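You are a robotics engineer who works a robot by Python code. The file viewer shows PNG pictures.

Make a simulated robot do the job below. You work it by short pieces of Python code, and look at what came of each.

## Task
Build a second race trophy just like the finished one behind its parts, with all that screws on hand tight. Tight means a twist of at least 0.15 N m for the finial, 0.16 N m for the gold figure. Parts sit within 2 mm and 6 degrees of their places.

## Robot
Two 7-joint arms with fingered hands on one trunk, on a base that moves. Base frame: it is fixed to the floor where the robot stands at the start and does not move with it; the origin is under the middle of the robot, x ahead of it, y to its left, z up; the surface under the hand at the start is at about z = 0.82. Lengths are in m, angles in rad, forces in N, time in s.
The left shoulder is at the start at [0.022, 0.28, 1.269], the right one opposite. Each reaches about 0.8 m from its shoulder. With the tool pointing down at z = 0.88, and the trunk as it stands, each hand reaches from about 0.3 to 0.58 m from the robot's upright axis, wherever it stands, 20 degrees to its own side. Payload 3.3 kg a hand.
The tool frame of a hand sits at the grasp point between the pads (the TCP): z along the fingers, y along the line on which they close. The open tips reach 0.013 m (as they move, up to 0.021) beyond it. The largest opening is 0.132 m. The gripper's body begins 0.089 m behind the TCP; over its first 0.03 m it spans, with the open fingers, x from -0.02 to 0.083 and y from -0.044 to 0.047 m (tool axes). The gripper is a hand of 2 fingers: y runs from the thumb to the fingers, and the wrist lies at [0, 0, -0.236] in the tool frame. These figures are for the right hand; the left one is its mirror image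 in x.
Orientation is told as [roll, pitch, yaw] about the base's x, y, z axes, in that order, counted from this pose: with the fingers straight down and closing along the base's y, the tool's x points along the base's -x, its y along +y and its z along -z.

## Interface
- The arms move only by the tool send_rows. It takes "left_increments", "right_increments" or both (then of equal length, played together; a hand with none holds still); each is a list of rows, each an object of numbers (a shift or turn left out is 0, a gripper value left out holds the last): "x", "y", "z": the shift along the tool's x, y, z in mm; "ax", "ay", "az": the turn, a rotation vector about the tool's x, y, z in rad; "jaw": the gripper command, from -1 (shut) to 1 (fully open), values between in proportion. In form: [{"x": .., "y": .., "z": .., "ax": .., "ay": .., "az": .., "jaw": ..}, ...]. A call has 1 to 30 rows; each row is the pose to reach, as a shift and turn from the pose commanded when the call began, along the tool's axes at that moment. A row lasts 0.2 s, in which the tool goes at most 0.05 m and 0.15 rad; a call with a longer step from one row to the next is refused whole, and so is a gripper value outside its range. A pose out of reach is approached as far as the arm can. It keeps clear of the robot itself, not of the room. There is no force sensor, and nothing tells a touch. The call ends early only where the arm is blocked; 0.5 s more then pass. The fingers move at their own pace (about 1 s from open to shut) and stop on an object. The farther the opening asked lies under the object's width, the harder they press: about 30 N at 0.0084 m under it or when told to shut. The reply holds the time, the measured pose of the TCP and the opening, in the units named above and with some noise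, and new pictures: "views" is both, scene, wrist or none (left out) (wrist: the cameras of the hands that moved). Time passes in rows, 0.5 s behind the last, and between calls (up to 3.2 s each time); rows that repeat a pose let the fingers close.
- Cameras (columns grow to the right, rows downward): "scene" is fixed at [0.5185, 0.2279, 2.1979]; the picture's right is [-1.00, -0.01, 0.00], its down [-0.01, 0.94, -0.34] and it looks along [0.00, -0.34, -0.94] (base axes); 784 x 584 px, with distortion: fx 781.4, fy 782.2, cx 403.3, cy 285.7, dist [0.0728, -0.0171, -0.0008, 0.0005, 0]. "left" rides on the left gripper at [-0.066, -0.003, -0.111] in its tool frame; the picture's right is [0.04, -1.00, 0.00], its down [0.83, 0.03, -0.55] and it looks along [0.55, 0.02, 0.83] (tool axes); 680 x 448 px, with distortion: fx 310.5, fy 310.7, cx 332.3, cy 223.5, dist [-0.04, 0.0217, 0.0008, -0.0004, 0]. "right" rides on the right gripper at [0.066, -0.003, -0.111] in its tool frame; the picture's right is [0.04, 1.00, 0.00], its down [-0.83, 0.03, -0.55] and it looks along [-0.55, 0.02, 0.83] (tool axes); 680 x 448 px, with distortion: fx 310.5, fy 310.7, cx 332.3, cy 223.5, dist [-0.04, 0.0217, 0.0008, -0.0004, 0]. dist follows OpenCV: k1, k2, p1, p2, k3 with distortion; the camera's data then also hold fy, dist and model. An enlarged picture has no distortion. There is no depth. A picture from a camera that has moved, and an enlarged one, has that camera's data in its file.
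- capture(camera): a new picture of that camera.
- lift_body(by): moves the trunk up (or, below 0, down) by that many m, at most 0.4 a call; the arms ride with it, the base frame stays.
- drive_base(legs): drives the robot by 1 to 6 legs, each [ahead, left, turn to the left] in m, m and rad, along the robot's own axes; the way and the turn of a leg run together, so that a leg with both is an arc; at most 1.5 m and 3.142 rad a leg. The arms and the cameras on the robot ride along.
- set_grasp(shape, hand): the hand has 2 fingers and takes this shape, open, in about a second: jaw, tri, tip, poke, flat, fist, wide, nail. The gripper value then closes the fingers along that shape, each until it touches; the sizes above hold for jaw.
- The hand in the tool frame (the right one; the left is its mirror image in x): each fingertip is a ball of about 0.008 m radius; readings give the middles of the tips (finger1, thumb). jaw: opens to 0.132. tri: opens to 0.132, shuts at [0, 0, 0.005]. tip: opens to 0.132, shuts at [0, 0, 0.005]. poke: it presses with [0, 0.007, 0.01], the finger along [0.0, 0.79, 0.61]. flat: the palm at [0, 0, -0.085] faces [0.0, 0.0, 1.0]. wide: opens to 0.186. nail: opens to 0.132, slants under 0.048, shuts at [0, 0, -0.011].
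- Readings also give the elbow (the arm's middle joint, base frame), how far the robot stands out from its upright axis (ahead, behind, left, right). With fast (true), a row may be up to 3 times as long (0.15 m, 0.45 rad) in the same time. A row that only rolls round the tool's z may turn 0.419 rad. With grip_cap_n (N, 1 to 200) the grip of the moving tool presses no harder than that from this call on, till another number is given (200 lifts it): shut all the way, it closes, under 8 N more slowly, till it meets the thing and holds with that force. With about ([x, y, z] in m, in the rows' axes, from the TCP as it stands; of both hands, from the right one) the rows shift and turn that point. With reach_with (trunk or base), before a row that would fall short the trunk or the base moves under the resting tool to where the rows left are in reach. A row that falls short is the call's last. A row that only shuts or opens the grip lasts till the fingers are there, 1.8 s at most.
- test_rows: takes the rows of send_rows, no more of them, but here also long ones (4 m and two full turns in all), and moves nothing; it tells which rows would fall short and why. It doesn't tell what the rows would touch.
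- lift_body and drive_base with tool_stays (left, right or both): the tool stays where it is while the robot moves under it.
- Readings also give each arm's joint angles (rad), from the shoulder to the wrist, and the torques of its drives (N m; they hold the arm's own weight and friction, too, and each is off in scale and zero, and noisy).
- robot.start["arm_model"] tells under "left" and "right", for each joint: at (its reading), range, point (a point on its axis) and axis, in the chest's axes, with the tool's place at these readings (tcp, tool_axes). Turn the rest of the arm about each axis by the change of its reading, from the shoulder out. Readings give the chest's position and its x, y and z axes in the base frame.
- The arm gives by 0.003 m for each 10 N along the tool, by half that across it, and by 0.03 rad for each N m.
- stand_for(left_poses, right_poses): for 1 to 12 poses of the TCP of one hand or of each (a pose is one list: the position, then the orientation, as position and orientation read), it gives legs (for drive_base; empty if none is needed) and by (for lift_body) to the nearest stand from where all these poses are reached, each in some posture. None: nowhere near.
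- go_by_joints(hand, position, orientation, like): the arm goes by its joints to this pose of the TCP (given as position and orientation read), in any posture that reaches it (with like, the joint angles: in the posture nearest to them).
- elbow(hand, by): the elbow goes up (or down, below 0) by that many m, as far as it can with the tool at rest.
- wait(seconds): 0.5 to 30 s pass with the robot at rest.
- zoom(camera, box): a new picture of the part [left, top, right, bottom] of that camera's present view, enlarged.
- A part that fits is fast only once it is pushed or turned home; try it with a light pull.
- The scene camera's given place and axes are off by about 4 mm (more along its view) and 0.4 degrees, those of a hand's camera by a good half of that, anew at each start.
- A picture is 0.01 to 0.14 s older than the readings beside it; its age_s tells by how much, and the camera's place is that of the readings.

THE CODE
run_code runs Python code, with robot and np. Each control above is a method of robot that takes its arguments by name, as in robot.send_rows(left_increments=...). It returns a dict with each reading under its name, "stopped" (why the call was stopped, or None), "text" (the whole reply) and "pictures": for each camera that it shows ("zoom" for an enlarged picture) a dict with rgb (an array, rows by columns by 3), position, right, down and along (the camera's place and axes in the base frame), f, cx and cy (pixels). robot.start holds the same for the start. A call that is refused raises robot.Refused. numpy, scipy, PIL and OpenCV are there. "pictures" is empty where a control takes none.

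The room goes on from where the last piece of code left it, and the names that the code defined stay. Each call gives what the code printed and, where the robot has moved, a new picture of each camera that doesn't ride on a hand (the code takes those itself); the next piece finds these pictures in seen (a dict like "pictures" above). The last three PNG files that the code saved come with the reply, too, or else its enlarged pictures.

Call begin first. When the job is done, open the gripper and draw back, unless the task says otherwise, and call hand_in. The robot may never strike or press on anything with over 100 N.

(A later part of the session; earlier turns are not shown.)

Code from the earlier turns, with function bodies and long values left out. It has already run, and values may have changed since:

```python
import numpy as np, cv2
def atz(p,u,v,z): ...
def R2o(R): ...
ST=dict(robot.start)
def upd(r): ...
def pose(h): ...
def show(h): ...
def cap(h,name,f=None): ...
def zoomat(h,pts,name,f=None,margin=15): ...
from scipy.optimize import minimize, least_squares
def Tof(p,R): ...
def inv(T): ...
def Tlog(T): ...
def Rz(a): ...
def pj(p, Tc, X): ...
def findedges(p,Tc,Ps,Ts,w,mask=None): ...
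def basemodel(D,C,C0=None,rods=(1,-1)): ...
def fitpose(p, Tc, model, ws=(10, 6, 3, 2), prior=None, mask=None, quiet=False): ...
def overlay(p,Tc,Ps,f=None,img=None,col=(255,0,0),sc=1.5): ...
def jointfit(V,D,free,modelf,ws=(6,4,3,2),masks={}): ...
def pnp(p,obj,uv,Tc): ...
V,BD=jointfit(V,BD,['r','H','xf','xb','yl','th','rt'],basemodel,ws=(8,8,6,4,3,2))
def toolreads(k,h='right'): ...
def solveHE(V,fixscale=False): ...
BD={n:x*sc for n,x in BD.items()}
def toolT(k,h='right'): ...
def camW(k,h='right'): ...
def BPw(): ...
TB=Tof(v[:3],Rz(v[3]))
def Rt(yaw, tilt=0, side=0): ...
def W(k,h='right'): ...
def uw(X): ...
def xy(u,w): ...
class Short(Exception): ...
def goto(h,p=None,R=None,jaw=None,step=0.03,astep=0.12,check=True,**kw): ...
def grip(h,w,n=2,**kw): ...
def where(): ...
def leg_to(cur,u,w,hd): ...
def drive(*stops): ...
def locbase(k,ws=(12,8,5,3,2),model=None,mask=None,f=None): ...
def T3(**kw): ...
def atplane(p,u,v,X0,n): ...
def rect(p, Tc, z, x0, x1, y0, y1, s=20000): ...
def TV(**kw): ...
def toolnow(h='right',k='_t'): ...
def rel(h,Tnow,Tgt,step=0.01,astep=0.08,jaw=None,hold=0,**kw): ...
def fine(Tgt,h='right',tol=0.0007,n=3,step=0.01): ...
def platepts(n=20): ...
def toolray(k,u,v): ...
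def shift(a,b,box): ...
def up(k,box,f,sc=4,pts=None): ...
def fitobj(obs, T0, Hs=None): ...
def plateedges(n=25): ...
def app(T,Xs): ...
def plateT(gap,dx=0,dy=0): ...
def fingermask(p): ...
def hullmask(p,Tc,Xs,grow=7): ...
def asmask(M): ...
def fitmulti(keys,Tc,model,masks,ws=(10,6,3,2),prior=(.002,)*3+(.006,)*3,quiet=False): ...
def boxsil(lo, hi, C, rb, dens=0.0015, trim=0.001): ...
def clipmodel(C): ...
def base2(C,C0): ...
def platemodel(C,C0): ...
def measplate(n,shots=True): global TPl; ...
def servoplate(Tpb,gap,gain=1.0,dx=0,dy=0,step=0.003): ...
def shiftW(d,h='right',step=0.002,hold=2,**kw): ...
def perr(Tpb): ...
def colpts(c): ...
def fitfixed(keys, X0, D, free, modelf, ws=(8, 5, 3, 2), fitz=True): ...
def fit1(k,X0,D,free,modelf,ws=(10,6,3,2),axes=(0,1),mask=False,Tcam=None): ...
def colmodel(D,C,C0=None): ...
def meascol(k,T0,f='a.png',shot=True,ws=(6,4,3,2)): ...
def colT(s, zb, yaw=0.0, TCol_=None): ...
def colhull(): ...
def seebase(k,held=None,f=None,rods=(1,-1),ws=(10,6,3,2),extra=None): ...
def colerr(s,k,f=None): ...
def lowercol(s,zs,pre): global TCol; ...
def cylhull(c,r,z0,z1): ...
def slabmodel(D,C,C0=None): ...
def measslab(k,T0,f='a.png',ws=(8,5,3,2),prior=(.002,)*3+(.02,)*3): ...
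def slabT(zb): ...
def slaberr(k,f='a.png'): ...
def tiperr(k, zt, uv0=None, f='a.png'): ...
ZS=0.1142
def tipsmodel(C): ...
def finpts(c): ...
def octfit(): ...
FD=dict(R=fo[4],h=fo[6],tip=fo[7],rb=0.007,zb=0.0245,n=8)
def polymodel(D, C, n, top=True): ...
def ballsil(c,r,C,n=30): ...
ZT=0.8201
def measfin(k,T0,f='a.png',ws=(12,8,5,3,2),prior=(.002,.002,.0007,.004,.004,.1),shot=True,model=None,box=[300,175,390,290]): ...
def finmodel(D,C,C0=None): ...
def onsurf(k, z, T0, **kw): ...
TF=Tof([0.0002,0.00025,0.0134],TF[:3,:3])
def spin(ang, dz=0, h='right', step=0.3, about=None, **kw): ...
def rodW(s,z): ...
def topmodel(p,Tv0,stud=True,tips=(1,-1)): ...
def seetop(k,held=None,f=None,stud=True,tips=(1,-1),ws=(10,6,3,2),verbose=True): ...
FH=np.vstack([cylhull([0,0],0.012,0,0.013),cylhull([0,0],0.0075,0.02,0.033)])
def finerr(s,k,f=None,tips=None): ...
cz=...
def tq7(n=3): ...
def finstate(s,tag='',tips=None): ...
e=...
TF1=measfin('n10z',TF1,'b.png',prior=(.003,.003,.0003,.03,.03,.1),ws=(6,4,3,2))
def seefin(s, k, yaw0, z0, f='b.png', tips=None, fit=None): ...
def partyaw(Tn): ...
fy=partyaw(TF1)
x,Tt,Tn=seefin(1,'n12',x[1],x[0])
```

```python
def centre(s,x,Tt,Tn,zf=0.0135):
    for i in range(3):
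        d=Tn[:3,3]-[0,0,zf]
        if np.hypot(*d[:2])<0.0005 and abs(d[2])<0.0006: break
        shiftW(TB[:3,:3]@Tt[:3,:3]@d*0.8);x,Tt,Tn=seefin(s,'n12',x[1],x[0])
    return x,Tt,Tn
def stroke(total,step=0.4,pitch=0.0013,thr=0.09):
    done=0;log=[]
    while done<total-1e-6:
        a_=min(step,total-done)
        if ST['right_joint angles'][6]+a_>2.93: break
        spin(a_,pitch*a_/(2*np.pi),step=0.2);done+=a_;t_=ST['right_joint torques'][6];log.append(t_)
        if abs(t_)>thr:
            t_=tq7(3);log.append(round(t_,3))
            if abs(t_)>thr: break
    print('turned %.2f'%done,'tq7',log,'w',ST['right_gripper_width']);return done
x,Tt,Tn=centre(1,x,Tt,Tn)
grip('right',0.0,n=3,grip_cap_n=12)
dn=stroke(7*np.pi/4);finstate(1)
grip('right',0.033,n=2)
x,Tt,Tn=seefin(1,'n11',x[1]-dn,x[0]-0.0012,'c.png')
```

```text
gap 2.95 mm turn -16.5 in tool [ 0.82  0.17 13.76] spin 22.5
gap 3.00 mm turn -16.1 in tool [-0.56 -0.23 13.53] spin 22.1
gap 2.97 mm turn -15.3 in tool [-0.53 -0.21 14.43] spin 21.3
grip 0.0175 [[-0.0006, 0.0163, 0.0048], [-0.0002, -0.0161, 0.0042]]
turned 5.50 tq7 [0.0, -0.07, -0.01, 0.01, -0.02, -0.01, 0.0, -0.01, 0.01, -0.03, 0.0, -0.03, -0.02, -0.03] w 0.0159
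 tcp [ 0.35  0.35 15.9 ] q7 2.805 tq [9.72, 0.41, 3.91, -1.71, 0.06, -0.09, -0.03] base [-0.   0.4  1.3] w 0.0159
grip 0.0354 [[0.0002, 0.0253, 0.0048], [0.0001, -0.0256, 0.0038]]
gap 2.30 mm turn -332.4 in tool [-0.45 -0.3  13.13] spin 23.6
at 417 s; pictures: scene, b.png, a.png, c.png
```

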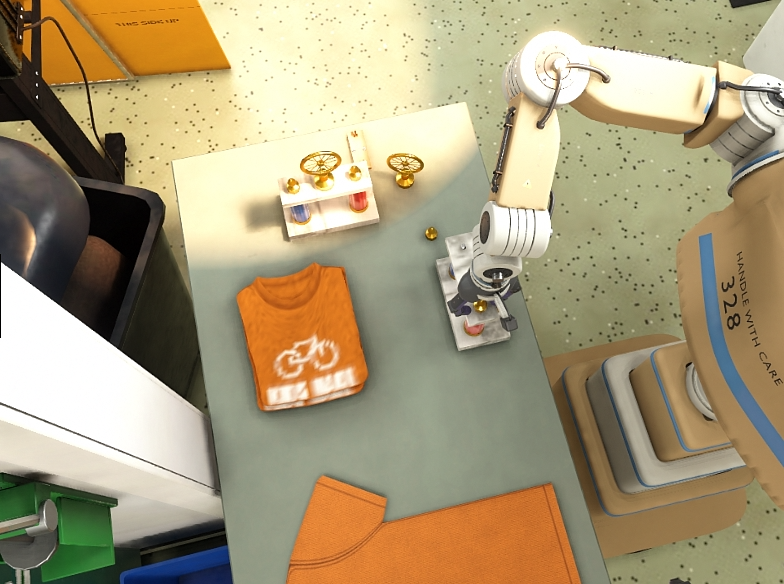

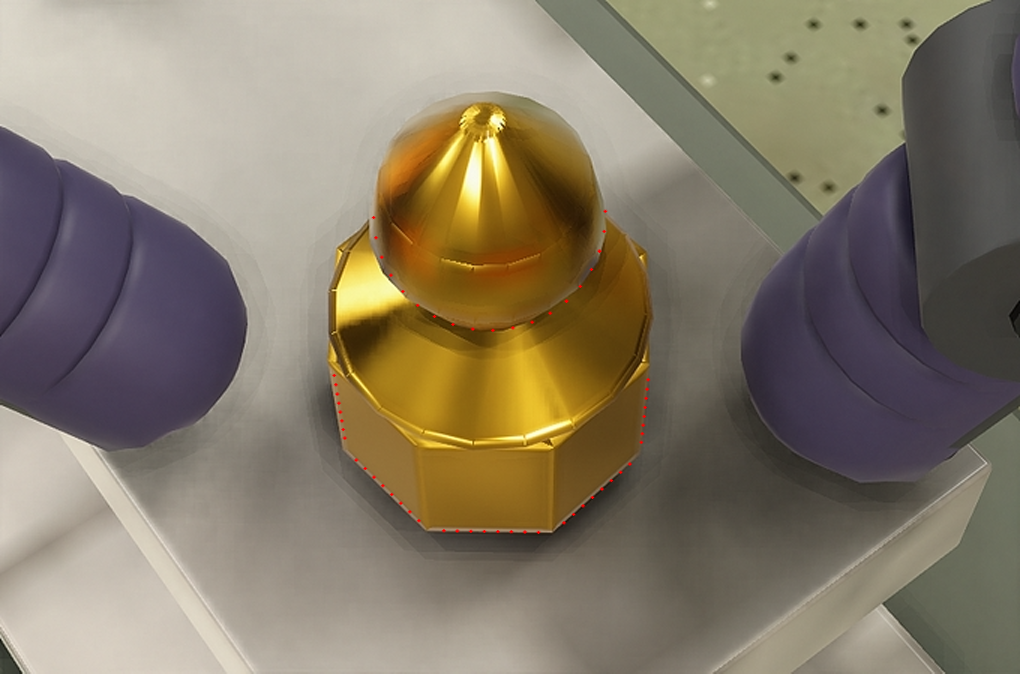

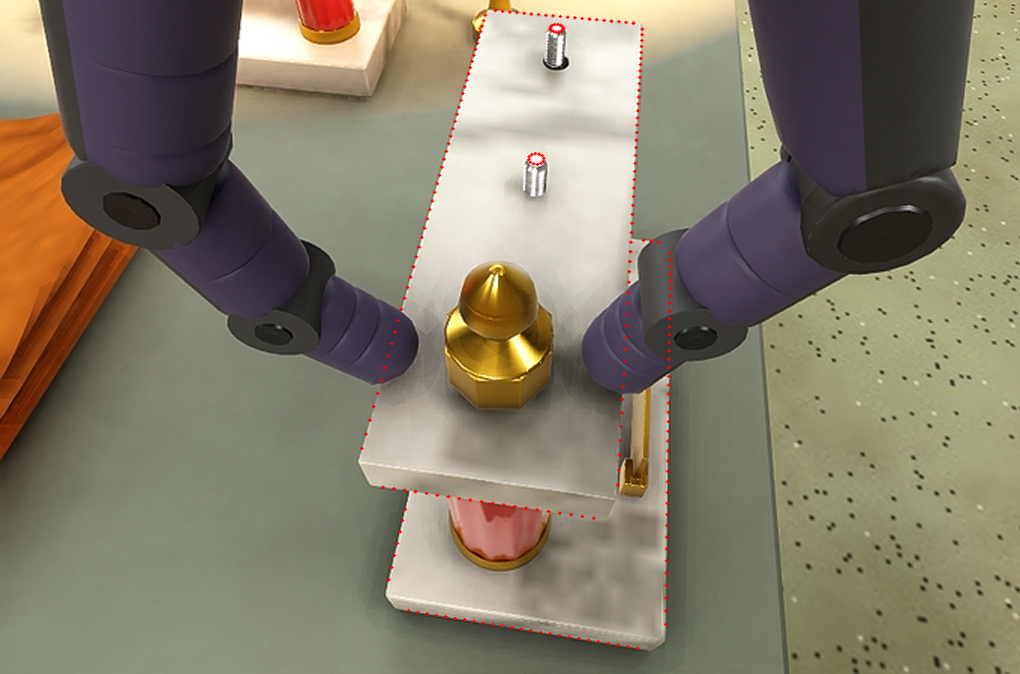

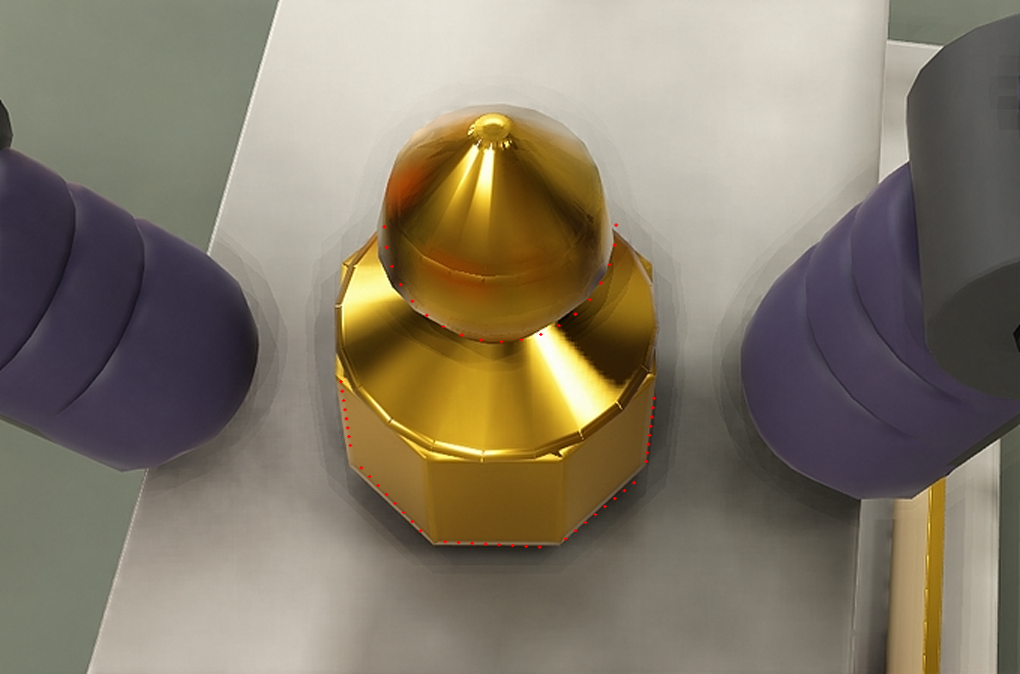

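```python
def cycle(s,x,zf=0.0135,cap_=12,total=7*np.pi/4):
    shiftW(np.array([0,0,0.0005]))
    spin(-7*np.pi/4,step=0.4)
    x,Tt,Tn=seefin(s,'n12',x[1],x[0])
    sp=(np.arctan2(Tn[1,0],Tn[0,0])%(np.pi/4))-np.pi/8
    if abs(sp)>0.05: spin(sp);x,Tt,Tn=seefin(s,'n12',x[1],x[0])
    x,Tt,Tn=centre(s,x,Tt,Tn,zf)
    grip('right',0.0,n=3,grip_cap_n=cap_)
    dn=stroke(total,step=0.3,pitch=0.001,thr=0.06);finstate(s)
    return x,dn
for j in range(3):
    x,dn=cycle(1,x,zf=max(0.0132,0.0152-x[0]))
    if dn<7*np.pi/4-0.2 or abs(ST['right_joint torques'][6])>0.06: x=x-[dn/6283,dn];break
    grip('right',0.033,n=2)
    x,Tt,Tn=seefin(1,'n11',x[1]-dn,x[0]-0.0009,'c.png')
TF1=measfin('n10z',Tof([0,0,0.0135],TF1[:3,:3]),'b.png',prior=(.003,.003,.0003,.03,.03,.3),ws=(10,6,4,3,2))
```

```text
gap 2.13 mm turn -329.9 in tool [ 0.41  0.68 13.15] spin 21.1
gap 1.97 mm turn -329.8 in tool [-1.25 -0.14 14.26] spin 20.7
gap 2.03 mm turn -329.4 in tool [ 0.65  0.25 12.42] spin 20.3
gap 2.06 mm turn -329.8 in tool [ 0.15 -0.71 13.25] spin 20.7
grip 0.0192 [[-0.0007, 0.016, 0.0042], [0.0001, -0.017, 0.0039]]
turned 5.50 tq7 [0.0, -0.02, -0.03, -0.01, -0.03, -0.04, -0.05, -0.04, -0.03, -0.06, -0.01, -0.02, -0.02, -0.06, -0.01, -0.02, -0.01, -0.02, -0.06] w 0.0175
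 tcp [ 0.19 -0.16 15.24] q7 2.803 tq [10.7, 0.16, 4.29, -1.76, 0.06, 0.0, -0.06] base [0.7 0.5 2. ] w 0.0175
grip 0.033 [[0.0003, 0.0234, 0.0044], [0.0002, -0.0247, 0.0044]]
gap 1.41 mm turn -647.6 in tool [ 0.4  -0.35 13.23] spin 23.7
gap 1.29 mm turn -643.9 in tool [ 0.48  0.1  14.44] spin 20.0
gap 1.27 mm turn -644.1 in tool [-0.02 -0.8  13.99] spin 20.1
gap 1.23 mm turn -643.7 in tool [ 0.4   0.2  13.85] spin 19.7
grip 0.0173 [[0.0001, 0.0158, 0.0038], [0.0003, -0.0159, 0.0035]]
turned 5.50 tq7 [-0.01, -0.05, -0.05, -0.01, -0.07, -0.053, -0.06, -0.05, -0.02, -0.08, -0.05, -0.04, 0.0, 0.02, 0.01, -0.01, -0.03, -0.05, -0.04, -0.02, 0.0] w 0.0166
 tcp [ 0.18 -0.26 15.05] q7 2.805 tq [11.46, -0.69, 5.17, -2.36, 0.35, -0.41, 0.0] base [-0.2  0.1  0.8] w 0.0166
grip 0.0332 [[-0.0007, 0.0241, 0.0049], [-0.0006, -0.0263, 0.0054]]
gap 0.56 mm turn -961.9 in tool [-0.44 -0.55 14.72] spin 23.1
gap 0.42 mm turn -958.3 in tool [-0.05 -0.01 15.16] spin 19.7
grip 0.0176 [[-0.0008, 0.0165, 0.0051], [0.0003, -0.0159, 0.0032]]
turned 4.50 tq7 [-0.04, -0.03, -0.02, -0.05, -0.01, -0.01, -0.03, 0.0, -0.03, 0.0, 0.0, 0.0, 0.02, 0.07, 0.05, 0.14, 0.1] w 0.0164
 tcp [ 0.49  0.15 15.6 ] q7 1.81 tq [11.51, -0.24, 5.08, -2.01, 0.51, -0.15, 0.08] base [-0.6  0.3 -1.6] w 0.0164
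fit n [40] inl 36 med 0.24 px
part in tool [ 1.09 -0.4  13.35] axis [ 9.8 -0.7] spin deg 98.7
at 488 s; pictures: scene, c.png, a.png, b.png
```

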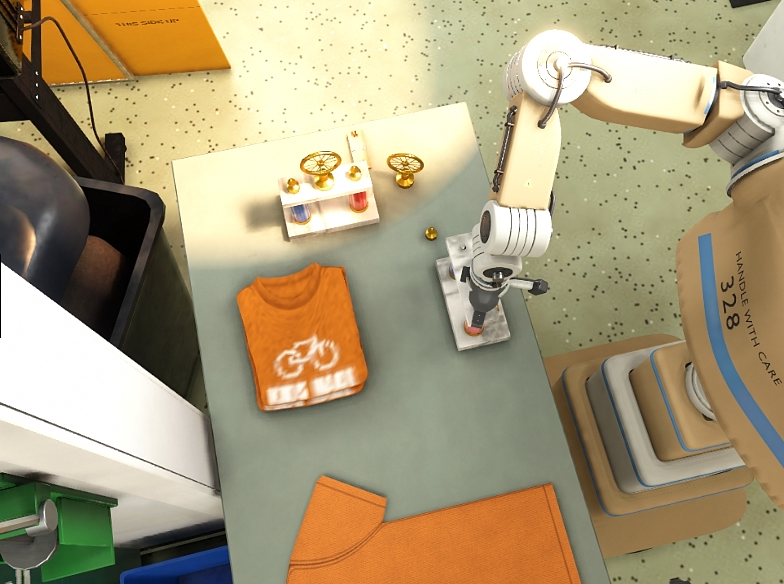

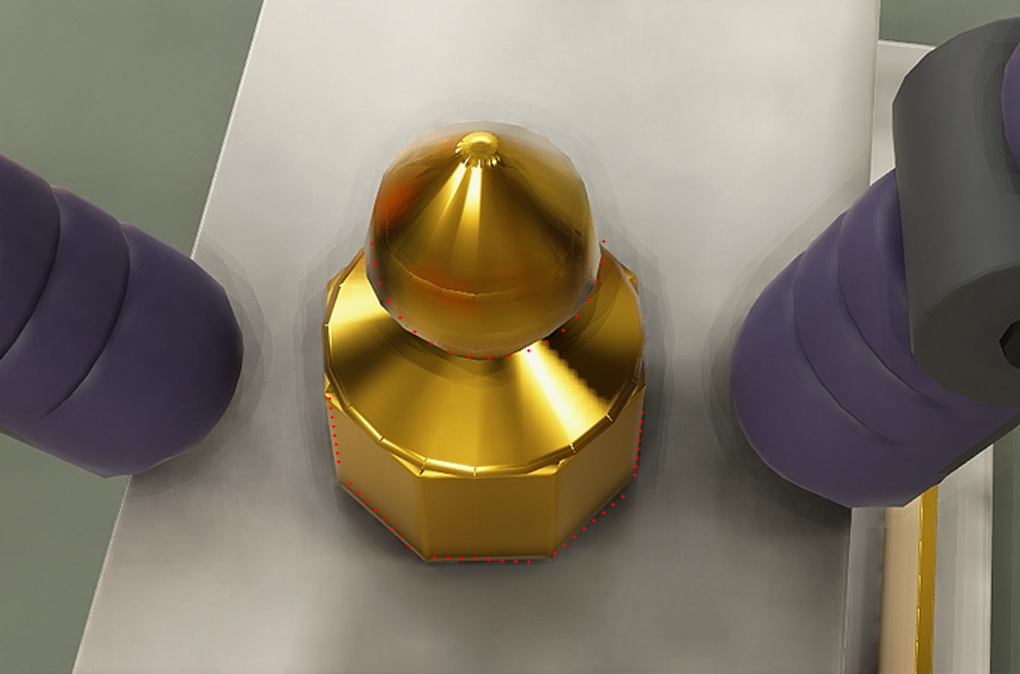

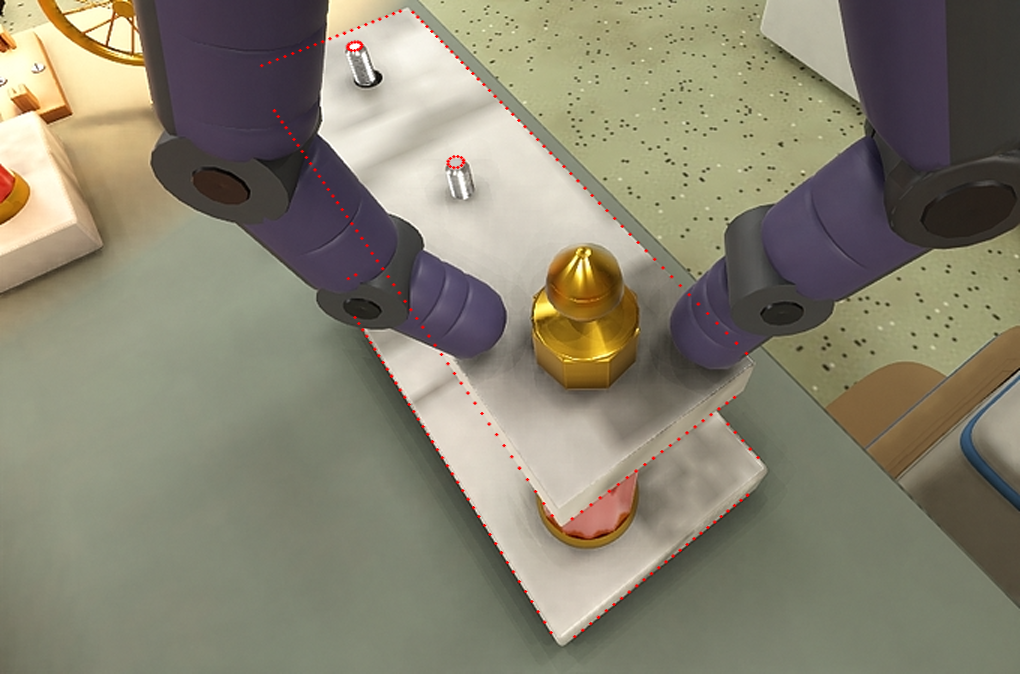

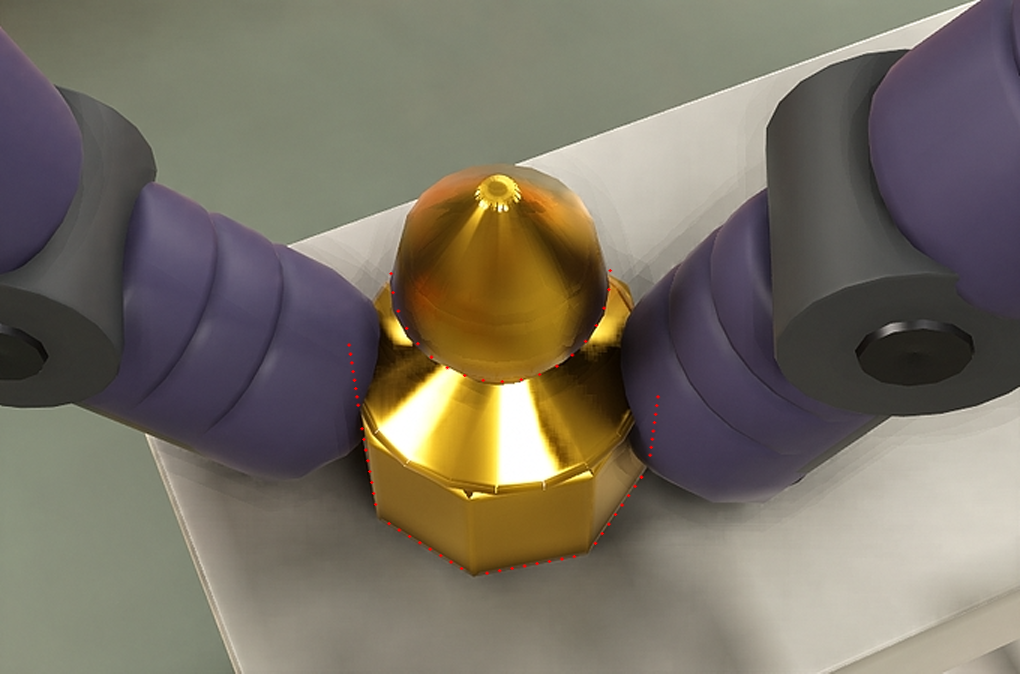

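```python
fy=partyaw(TF1)
grip('right',0.033,n=2);print('free tq7',tq7(4))
x,Tt,Tn=seefin(1,'n11',fy,0.0,'c.png')
sp=(np.arctan2(Tn[1,0],Tn[0,0])%(np.pi/4))-np.pi/8
spin(sp-np.pi/4-0.1);spin(0.1);x,Tt,Tn=seefin(1,'n12',x[1],x[0]);b0=tq7(5);print('free after cw',b0)
x,Tt,Tn=centre(1,x,Tt,Tn,0.0143)
grip('right',0.0,n=3,grip_cap_n=30);print('gripped',tq7(3))
def tighten(target,step=0.06,nmax=14,watch=None):
    for i in range(nmax):
        spin(step,0,step=0.03);t_=tq7(3)
        print(i,'tq7 %.3f'%t_,'q7',ST['right_joint angles'][6],'yaw',ST['right_orientation'][2],'w',ST['right_gripper_width'],ST['right_joint torques'])
        if watch: watch()
        if t_>target: return True
    return False
def watchfin():
    global TF1
    TF1=measfin('n10z',TF1,'b.png',prior=(.003,.003,.0003,.03,.03,.3),ws=(10,6,4,3,2))
TF1=Tn
tighten(0.26,nmax=8,watch=watchfin);finstate(1)
```

```text
grip 0.032 [[0.0002, 0.0242, 0.0047], [0.0003, -0.025, 0.0049]]
free tq7 -0.0325
gap 0.58 mm turn 54.6 in tool [ 0.46 -0.39 15.89] spin 8.8
gap 0.88 mm turn 56.4 in tool [ 0.38  0.22 15.43] spin 20.7
free after cw -0.038
gap 0.89 mm turn 55.9 in tool [ 0.31  0.05 15.26] spin 21.1
gap 0.79 mm turn 55.8 in tool [ 0.25  0.06 14.26] spin 21.2
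grip 0.0172 [[-0.0004, 0.0164, 0.0053], [0.0001, -0.0151, 0.0041]]
gripped -0.013333333333333334
0 tq7 0.067 q7 0.885 yaw 0.735 w 0.0172 [9.78, -0.38, 3.94, -0.69, 0.11, 1.29, 0.08]
fit n [35] inl 28 med 0.12 px
part in tool [ 1.46  0.48 10.39] axis [24.9 -3.4] spin deg 153.3
1 tq7 0.137 q7 0.941 yaw 0.677 w 0.0172 [9.18, -0.53, 3.72, -0.59, 0.18, 1.38, 0.13]
fit n [35] inl 31 med 0.11 px
part in tool [ 1.42  0.58 10.47] axis [25.2 -4.8] spin deg 150.5
2 tq7 0.167 q7 0.997 yaw 0.621 w 0.0172 [9.2, -0.43, 3.52, -0.58, 0.06, 1.38, 0.17]
fit n [33] inl 23 med 0.21 px
part in tool [ 1.08  0.89 10.67] axis [ 31.  -16.3] spin deg 149.7
3 tq7 0.167 q7 1.056 yaw 0.558 w 0.0172 [9.28, -0.38, 3.64, -0.69, 0.07, 1.28, 0.14]
fit n [29] inl 22 med 0.22 px
part in tool [ 1.08  0.9  10.62] axis [ 30.8 -14.7] spin deg 149.5
4 tq7 0.180 q7 1.112 yaw 0.502 w 0.0168 [9.52, -0.55, 3.59, -0.73, 0.16, 1.12, 0.18]
fit n [37] inl 32 med 0.17 px
part in tool [ 1.35  0.52 10.69] axis [22.7 -5.9] spin deg 149.1
5 tq7 0.210 q7 1.175 yaw 0.438 w 0.0168 [8.98, -0.59, 3.66, 0.04, 0.12, 1.95, 0.2]
fit n [32] inl 24 med 0.17 px
part in tool [ 1.08  0.75 10.64] axis [ 27.9 -14.5] spin deg 148.5
6 tq7 0.200 q7 1.229 yaw 0.378 w 0.0168 [9.29, -0.46, 3.57, -0.53, 0.1, 1.32, 0.19]
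fit n [35] inl 25 med 0.15 px
part in tool [ 1.15  0.82 10.6 ] axis [ 29.6 -16.7] spin deg 148.3
7 tq7 0.200 q7 1.286 yaw 0.32 w 0.0168 [9.56, 0.18, 3.51, -1.25, 0.01, 0.72, 0.19]
fit n [37] inl 26 med 0.22 px
part in tool [ 1.25  0.84 10.61] axis [ 34.1 -12. ] spin deg 147.7
 tcp [ 0.43 -0.43 14.04] q7 1.286 tq [9.56, 0.18, 3.51, -1.25, 0.01, 0.72, 0.19] base [-0.5  0.1 -0.9] w 0.0168
at 512 s; pictures: scene, c.png, a.png, b.png
```

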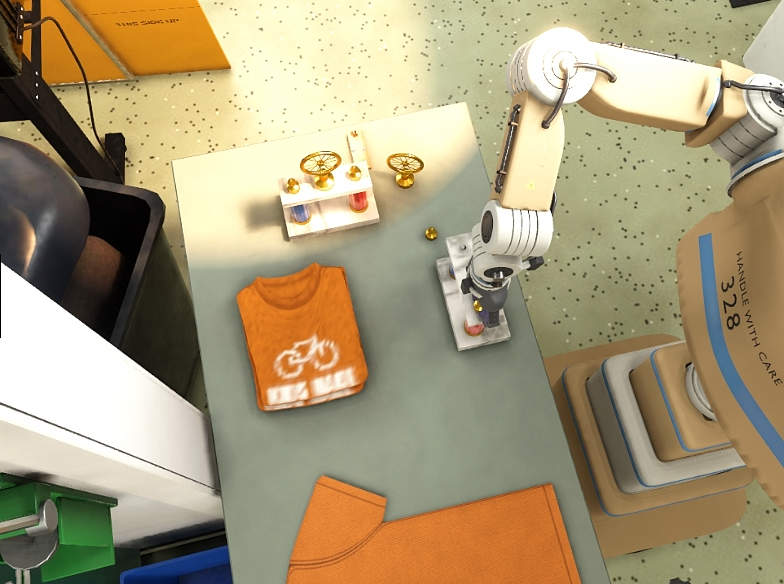

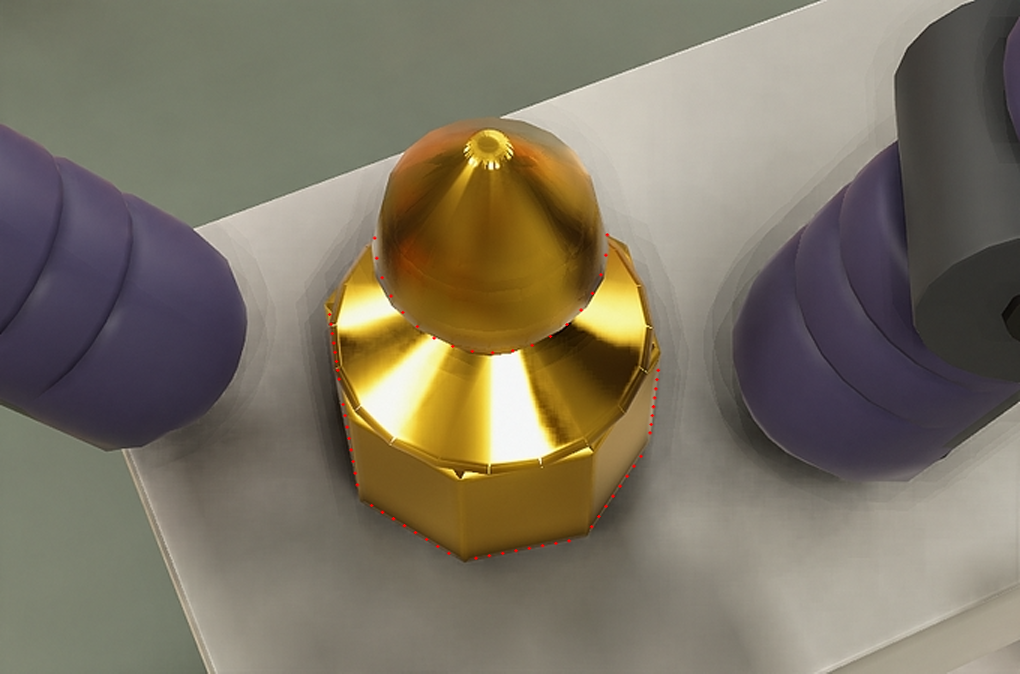

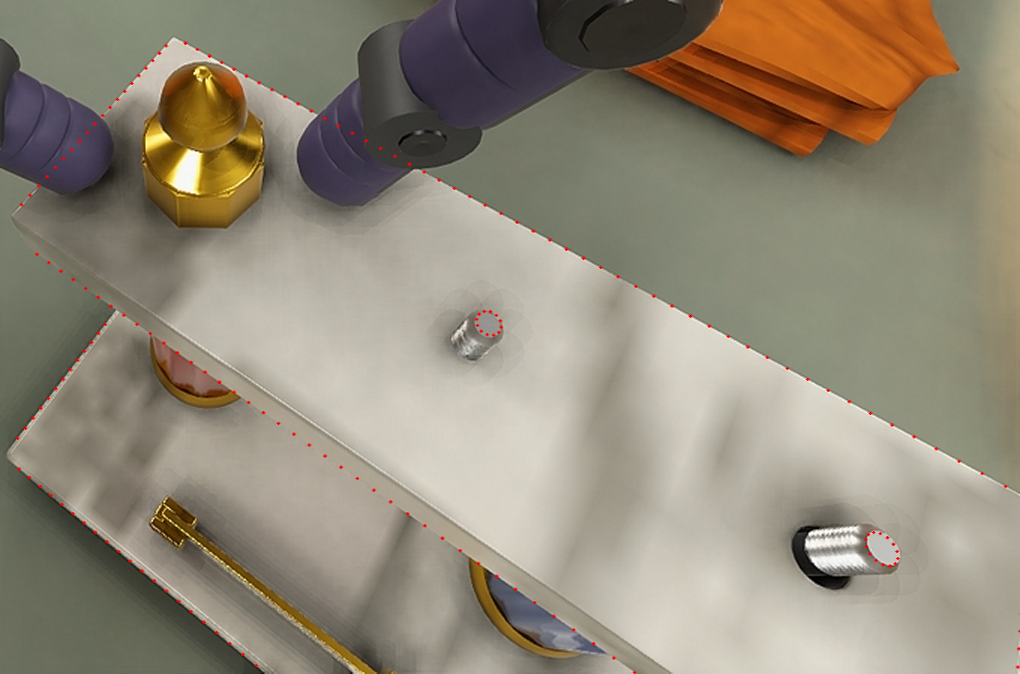

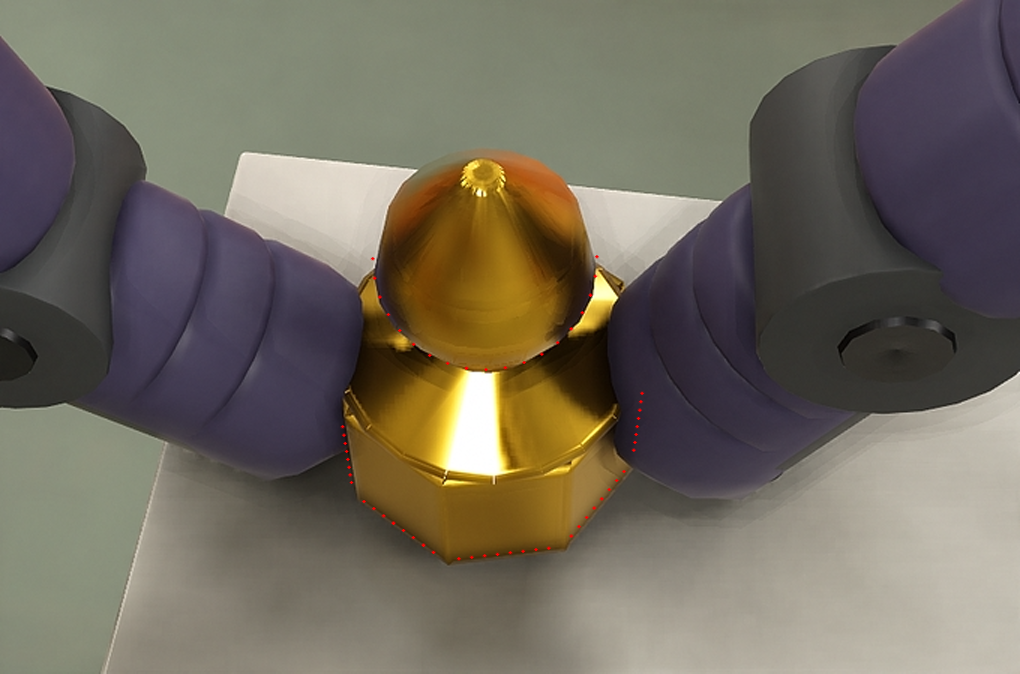

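```python
tighten(0.24,step=0.06,nmax=5,watch=watchfin);print('hold',tq7(6));finstate(1)
fy=partyaw(TF1)
grip('right',0.033,n=2);print('free tq7',tq7(6))
x,Tt,Tn=seefin(1,'n11',fy,0.0,'c.png');FIN_B=x.copy()
```

```text
0 tq7 0.203 q7 1.349 yaw 0.261 w 0.0168 [9.4, -0.15, 3.54, -0.62, 0.0, 1.25, 0.2]
fit n [33] inl 28 med 0.13 px
part in tool [ 0.67  0.63 12.04] axis [25.4 -2.3] spin deg 148.1
1 tq7 0.200 q7 1.408 yaw 0.202 w 0.0166 [10.03, -0.36, 4.21, -0.94, 0.21, 1.12, 0.19]
fit n [34] inl 28 med 0.31 px
part in tool [ 0.9   0.35 11.96] axis [20.8  6.1] spin deg 147.5
2 tq7 0.227 q7 1.466 yaw 0.142 w 0.0166 [9.42, -0.6, 4.1, -0.62, 0.3, 1.14, 0.22]
fit n [32] inl 26 med 0.15 px
part in tool [ 1.32  0.41 10.89] axis [22.1 -1. ] spin deg 146.9
3 tq7 0.280 q7 1.522 yaw 0.087 w 0.0166 [9.32, -0.75, 3.95, -0.82, 0.37, 1.19, 0.27]
fit n [32] inl 29 med 0.20 px
part in tool [1.82 0.37 9.86] axis [23.9  1.5] spin deg 145.4
hold 0.275
 tcp [ 0.17 -0.39 14.01] q7 1.522 tq [9.15, -0.62, 3.96, -0.88, 0.37, 1.16, 0.27] base [-0.7  0.9 -1.4] w 0.0166
grip 0.0293 [[-0.0003, 0.0163, 0.0024], [0.0003, -0.0186, 0.0018]]
free tq7 -0.03
gap 0.49 mm turn 26.4 in tool [-0.18 -0.29 13.89] spin 9.7
at 525 s; pictures: scene, b.png, a.png, c.png
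```

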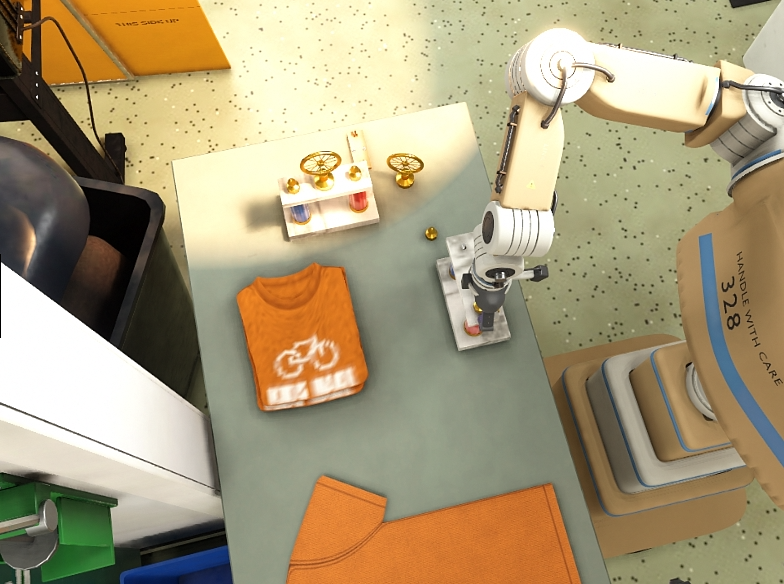

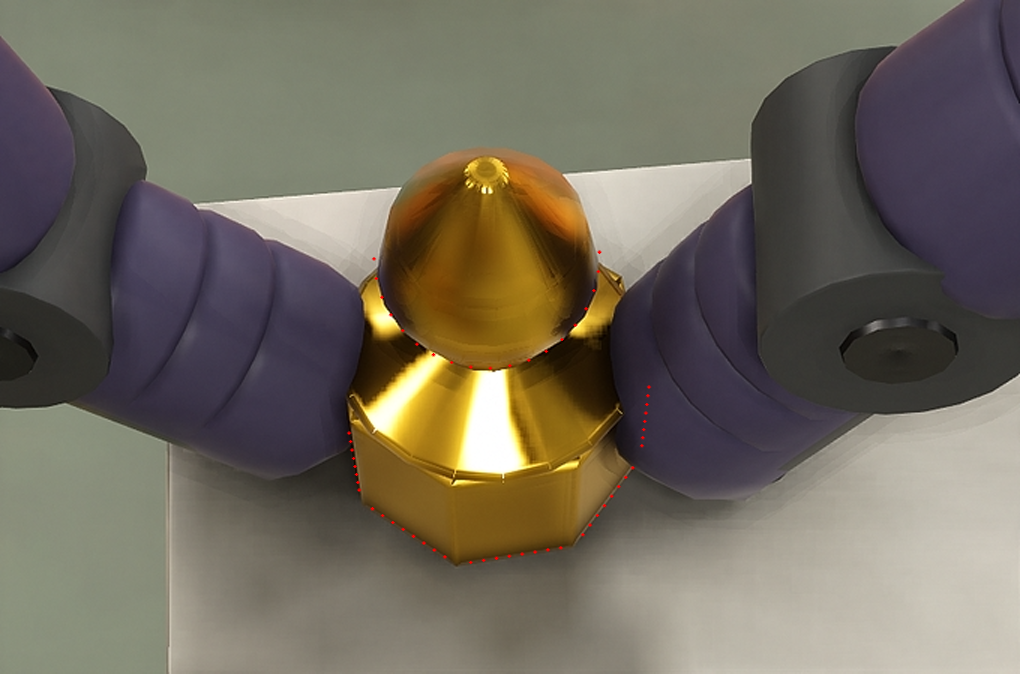

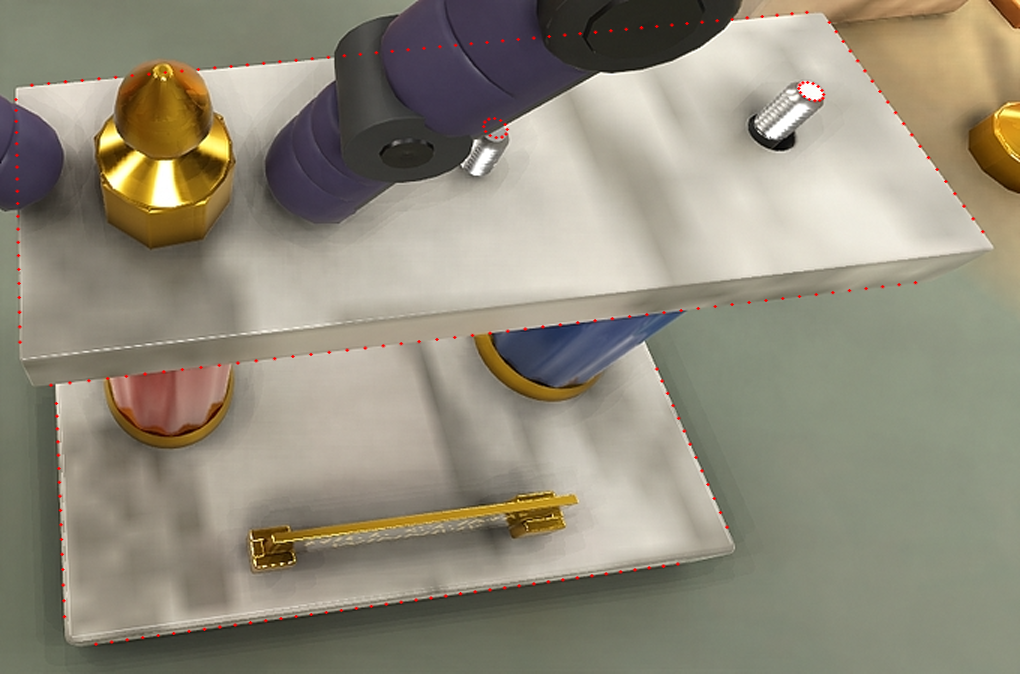

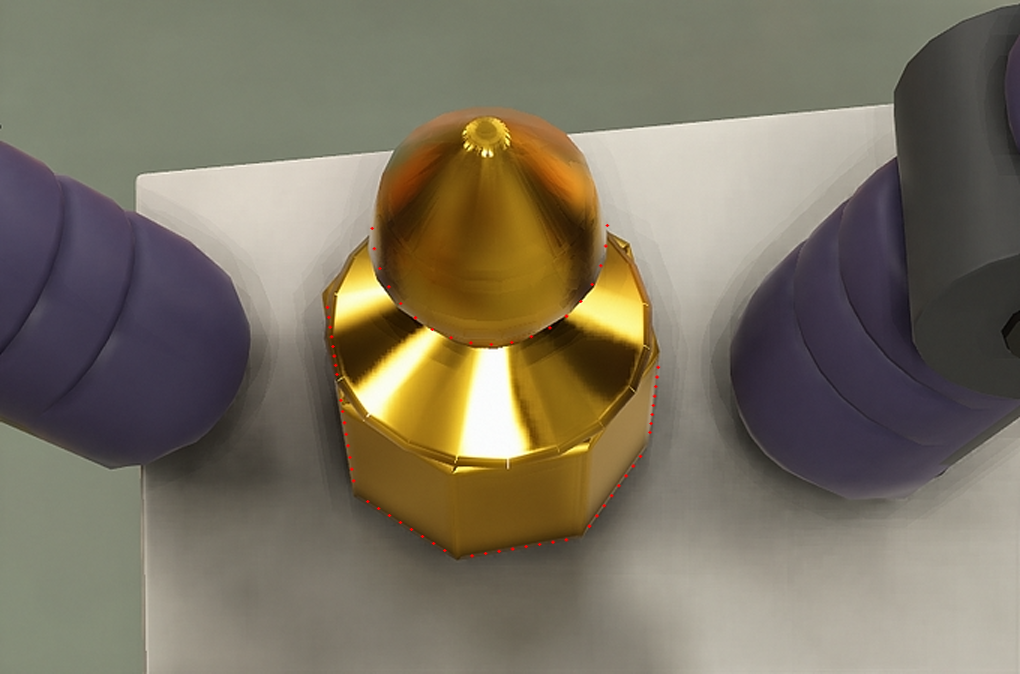

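```python
shiftW(np.array([0,0,0.09]),step=0.012,hold=0)
ONTOP=[FH+[0,0.055,ZS]]
drive((-0.047,-0.19,0.232))
f1=np.array([0.467,-0.362,ZT])
grip('right',0.04)
goto('right',[0.455,-0.385,1.03],Rt(0.9));goto('right',[0.458,-0.378,0.93],Rt(0.9));upd(robot.wait(seconds=0.5));zoomat('right',finpts(f1),'o1z','a.png',8)
goto('right',[0.468,-0.375,0.93],Rt(1.8));goto('right',[0.468,-0.372,0.895],Rt(1.8));upd(robot.wait(seconds=0.5));zoomat('right',finpts(f1),'o2z','b.png',8);cap('right','o2','c.png');show('right')
```

```text
robot -0.0062 -0.1932 0.234 uw [-0.0501 -0.1867] chest [-0.0003, -0.1874, 1.2703] out [0.432, 0.299, 0.56, 0.429]
grip 0.04 [[-0.0014, 0.0294, 0.005], [-0.0002, -0.0288, 0.0047]]
right t 536.1 p [0.4695, -0.3731, 0.8952] o [-0.001, 0.002, 1.796] w 0.04 q [1.77, 0.513, -2.22, 1.583, -1.014, 0.152, -0.504] tq [10.55, 0.05, 3.47, -1.18, 0.0, -0.03, -0.03]
at 536 s; pictures: scene, a.png, b.png, c.png
```

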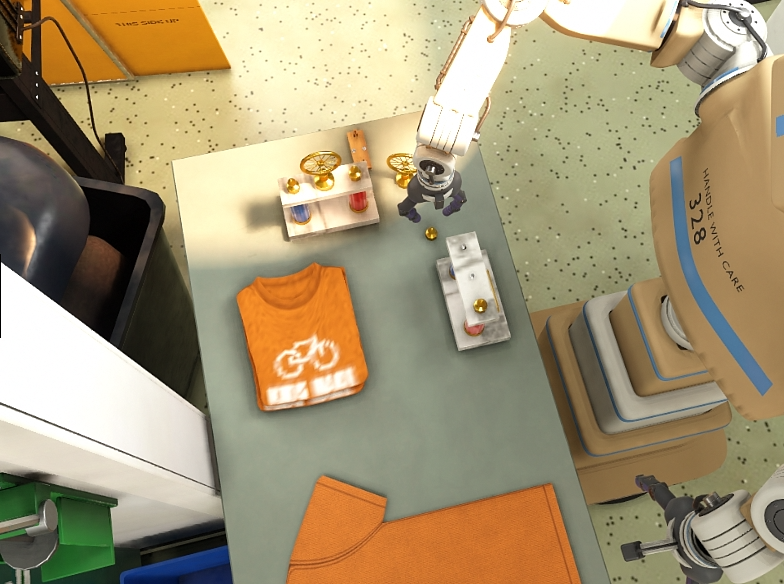

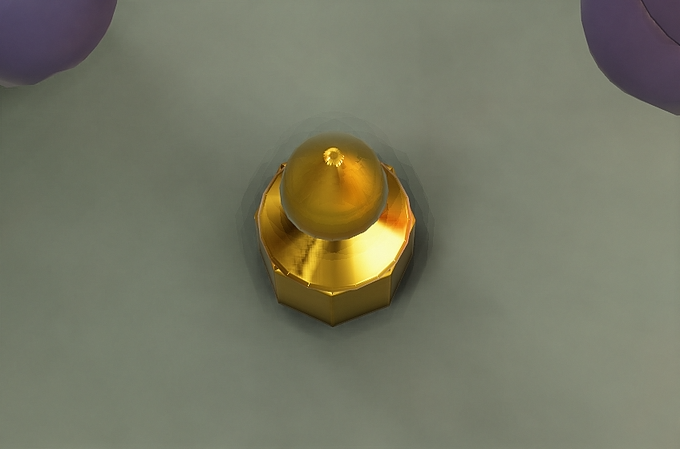

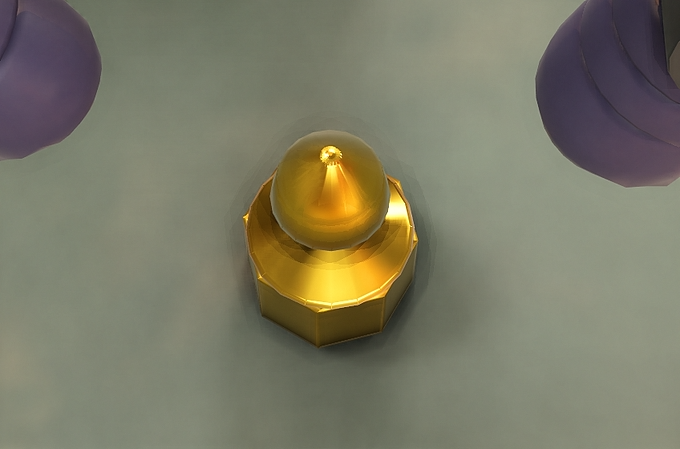

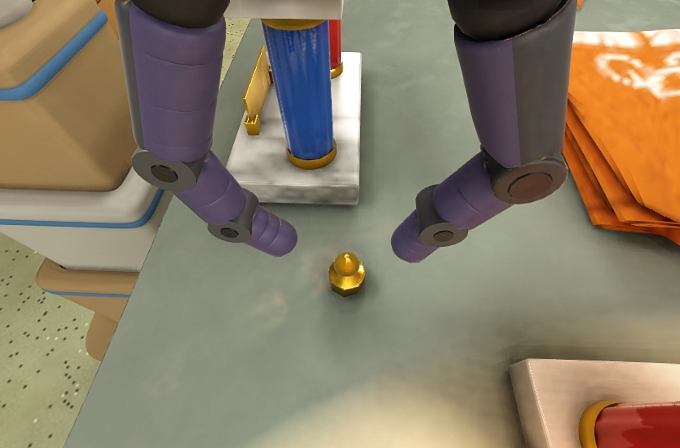

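```python
def octfrom(k,pb,R=0.01145):
    Q=np.array([atz(W(k),*uv,ZT) for uv in pb])[:,:2];cd=camW(k)[:2,3];c0=Q.mean(0)+(Q.mean(0)-cd)/np.linalg.norm(Q.mean(0)-cd)*0.009
    c=least_squares(lambda c:np.linalg.norm(Q-c,axis=1)-R,c0).x;a_=np.arctan2(*(Q-c).T[::-1]);a_=np.angle(np.exp(8j*a_).mean())/8;print(c,np.degrees(a_));return c,a_
c1,a1=octfrom('o1z',((279,302),(332,326),(390,305)));c2,a2=octfrom('o2z',((262,315),(318,347),(382,330)))
fc=(c1+c2)/2;fa=np.angle(np.exp(8j*a1)+np.exp(8j*a2))/8
yaws=fa+np.pi/8+np.arange(-8,9)*np.pi/4;gy=yaws[np.argmin(abs(yaws-1.85))];print(fc,gy)
grip('right',0.034);Rf=Rt(gy)
fine(Tof([fc[0],fc[1],0.86],Rf),n=1,step=0.012)
fine(Tof([fc[0],fc[1],0.835],Rf),n=1,step=0.005)
TF=onsurf('o3z',ZT,inv(toolnow())@Tof([fc[0],fc[1],ZT],Rz(fa)),f='a.png')
for i in range(3):
    d=TF[:3,3]-[0,0,0.0141]
    if np.hypot(*d[:2])<0.0006 and abs(d[2])<0.0006: break
    shiftW(toolT('o3z')[:3,:3]@d*0.8);TF=onsurf('o3z',ZT,Tof([0,0,0.014],TF[:3,:3]),f='a.png')
show('right')
```

```text
[ 0.4678 -0.3613] 6.856350309483736
[ 0.4672 -0.362 ] 7.654169732045591
[ 0.4675 -0.3617] 2.090123583944276
grip 0.033 [[0.0007, 0.0236, 0.0049], [0.0, -0.0246, 0.0049]]
fine err mm [-0.19  0.05 -1.49] [ 1.9 -0.1 -7.7]
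fine err mm [0.62 0.28 1.85] [-2.9  2.4  1.5]
fit n [29] inl 20 med 0.20 px
part in tool [ 0.17 -0.08 16.75] axis [2.5 2.9] spin deg -67.9
fit n [27] inl 21 med 0.14 px
part in tool [ 0.1  -0.02 14.95] axis [1.8 2.1] spin deg -68.1
fit n [35] inl 20 med 0.60 px
part in tool [ 0.05  0.08 14.08] axis [1.6 1. ] spin deg -67.5
right t 541.7 p [0.4681, -0.3617, 0.8349] o [0.001, 0.002, 2.088] w 0.034 q [1.566, 0.456, -2.168, 1.417, -0.972, 0.072, -0.867] tq [9.94, 0.77, 3.02, -0.9, -0.04, -0.03, -0.05]
at 542 s; pictures: scene, a.png
```

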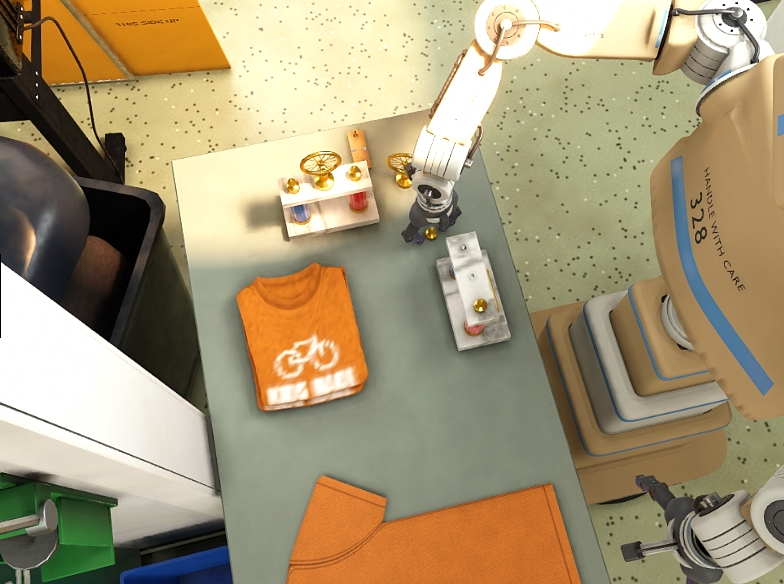

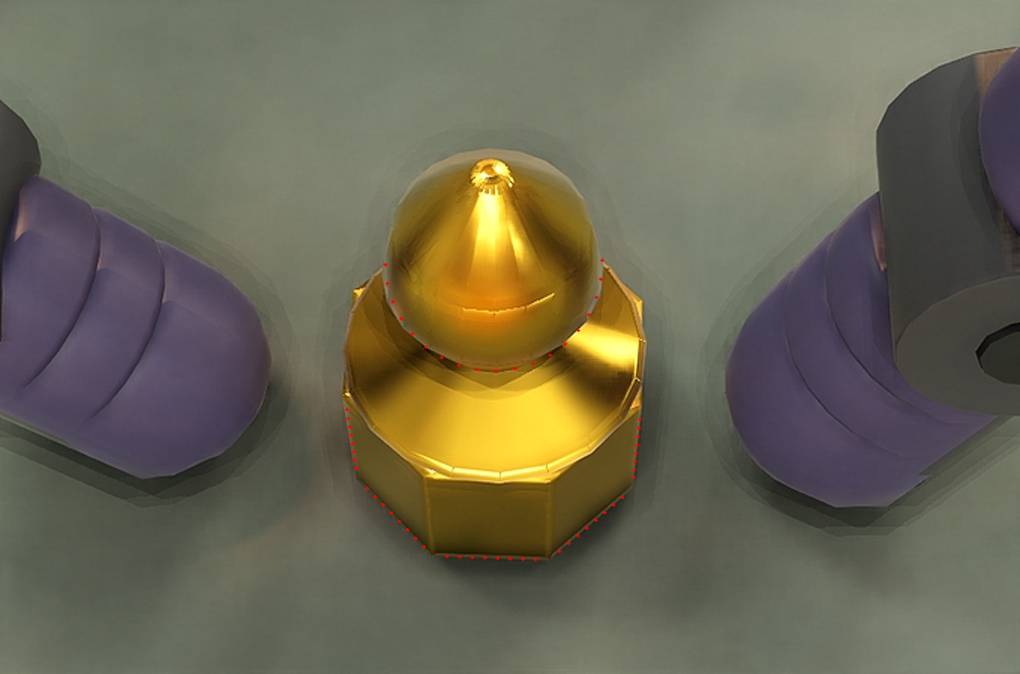

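```python
grip('right',0.0,n=3,grip_cap_n=18)
TF=onsurf('o5z',ZT,TF,f=None)
shiftW(np.array([0,0,0.02]),step=0.004)
TF1=measfin('o6z',TF,'c.png',prior=(.003,.003,.0003,.03,.03,.1),ws=(6,4,3,2))
TF=Tof([(TF[0,3]+TF1[0,3])/2,TF1[1,3],0.0134],TF[:3,:3])
shiftW(np.array([0,0,0.17]),step=0.015,hold=0)
goto('right',rodW(-1,BD['H']+0.05),Rf)
spin(-2.72-ST['right_joint angles'][6]);show('right')
yawnow=R2o(pose('right')[1])[2]
fine(Tof(rodW(-1,BD['H']+0.0134+0.007),Rt(yawnow)),n=2)
TF1=measfin('o7z',TF1,'b.png',prior=(.003,.003,.0003,.03,.03,.1),ws=(6,4,3,2))
for i in range(4):
    e=finerr(-1,'o8z','a.png',tips=())
    if np.hypot(*e[:2])<0.0005 and e[2]<0.0145: break
    shiftW(TB[:3,:3]@(np.array([0,0,max(0.013,e[2]-0.004)])-e)*0.7)
```

```text
grip 0.017 [[0.0, 0.0181, 0.005], [0.0003, -0.0172, 0.0049]]
fit n [17] inl 13 med 0.37 px
part in tool [ 0.07 -0.01 14.42] axis [ 1.6 -0.7] spin deg -67.7
fit n [31] inl 27 med 0.26 px
part in tool [-0.67  0.6  14.39] axis [25.6  2.4] spin deg -67.0
right t 550.7 p [0.4198, -0.2817, 1.0175] o [-0.003, 0.001, -1.946] w 0.0178 q [2.162, 0.271, -2.251, 1.805, -0.953, 0.433, -2.628] tq [9.72, 0.37, 3.17, -2.94, 0.05, 0.03, -0.05]
fine err mm [ 0.92 -0.92  0.59] [-3.3  0.1  3.9]
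fit n [30] inl 25 med 0.31 px
part in tool [ 1.2   0.43 10.39] axis [15.6  0.8] spin deg -70.1
fit n [99] inl 97 med 0.09 px
   base shift [ 0.3 -0.1 -0.3 -0.8 -3.1 -3.5]
finial foot over slab [ 1.4  -1.76 19.34] tilt [0.7 2.8]
fit n [97] inl 95 med 0.07 px
   base shift [ 0.3  0.5 -0.9 -1.1 -5.2 -3.5]
finial foot over slab [ 0.46 -1.33 17.09] tilt [0.9 2.6]
fit n [95] inl 94 med 0.08 px
   base shift [ 0.2 -0.3 -0.3 -1.1 -4.5 -3.1]
finial foot over slab [-0.44  0.35 13.85] tilt [0.4 2.6]
fit n [99] inl 97 med 0.07 px
   base shift [ 0.3  0.8 -0.8 -0.6 -5.  -3.2]
finial foot over slab [-0.41  0.49 12.54] tilt [0.7 2.8]
at 555 s; pictures: scene, c.png, b.png, a.png
```

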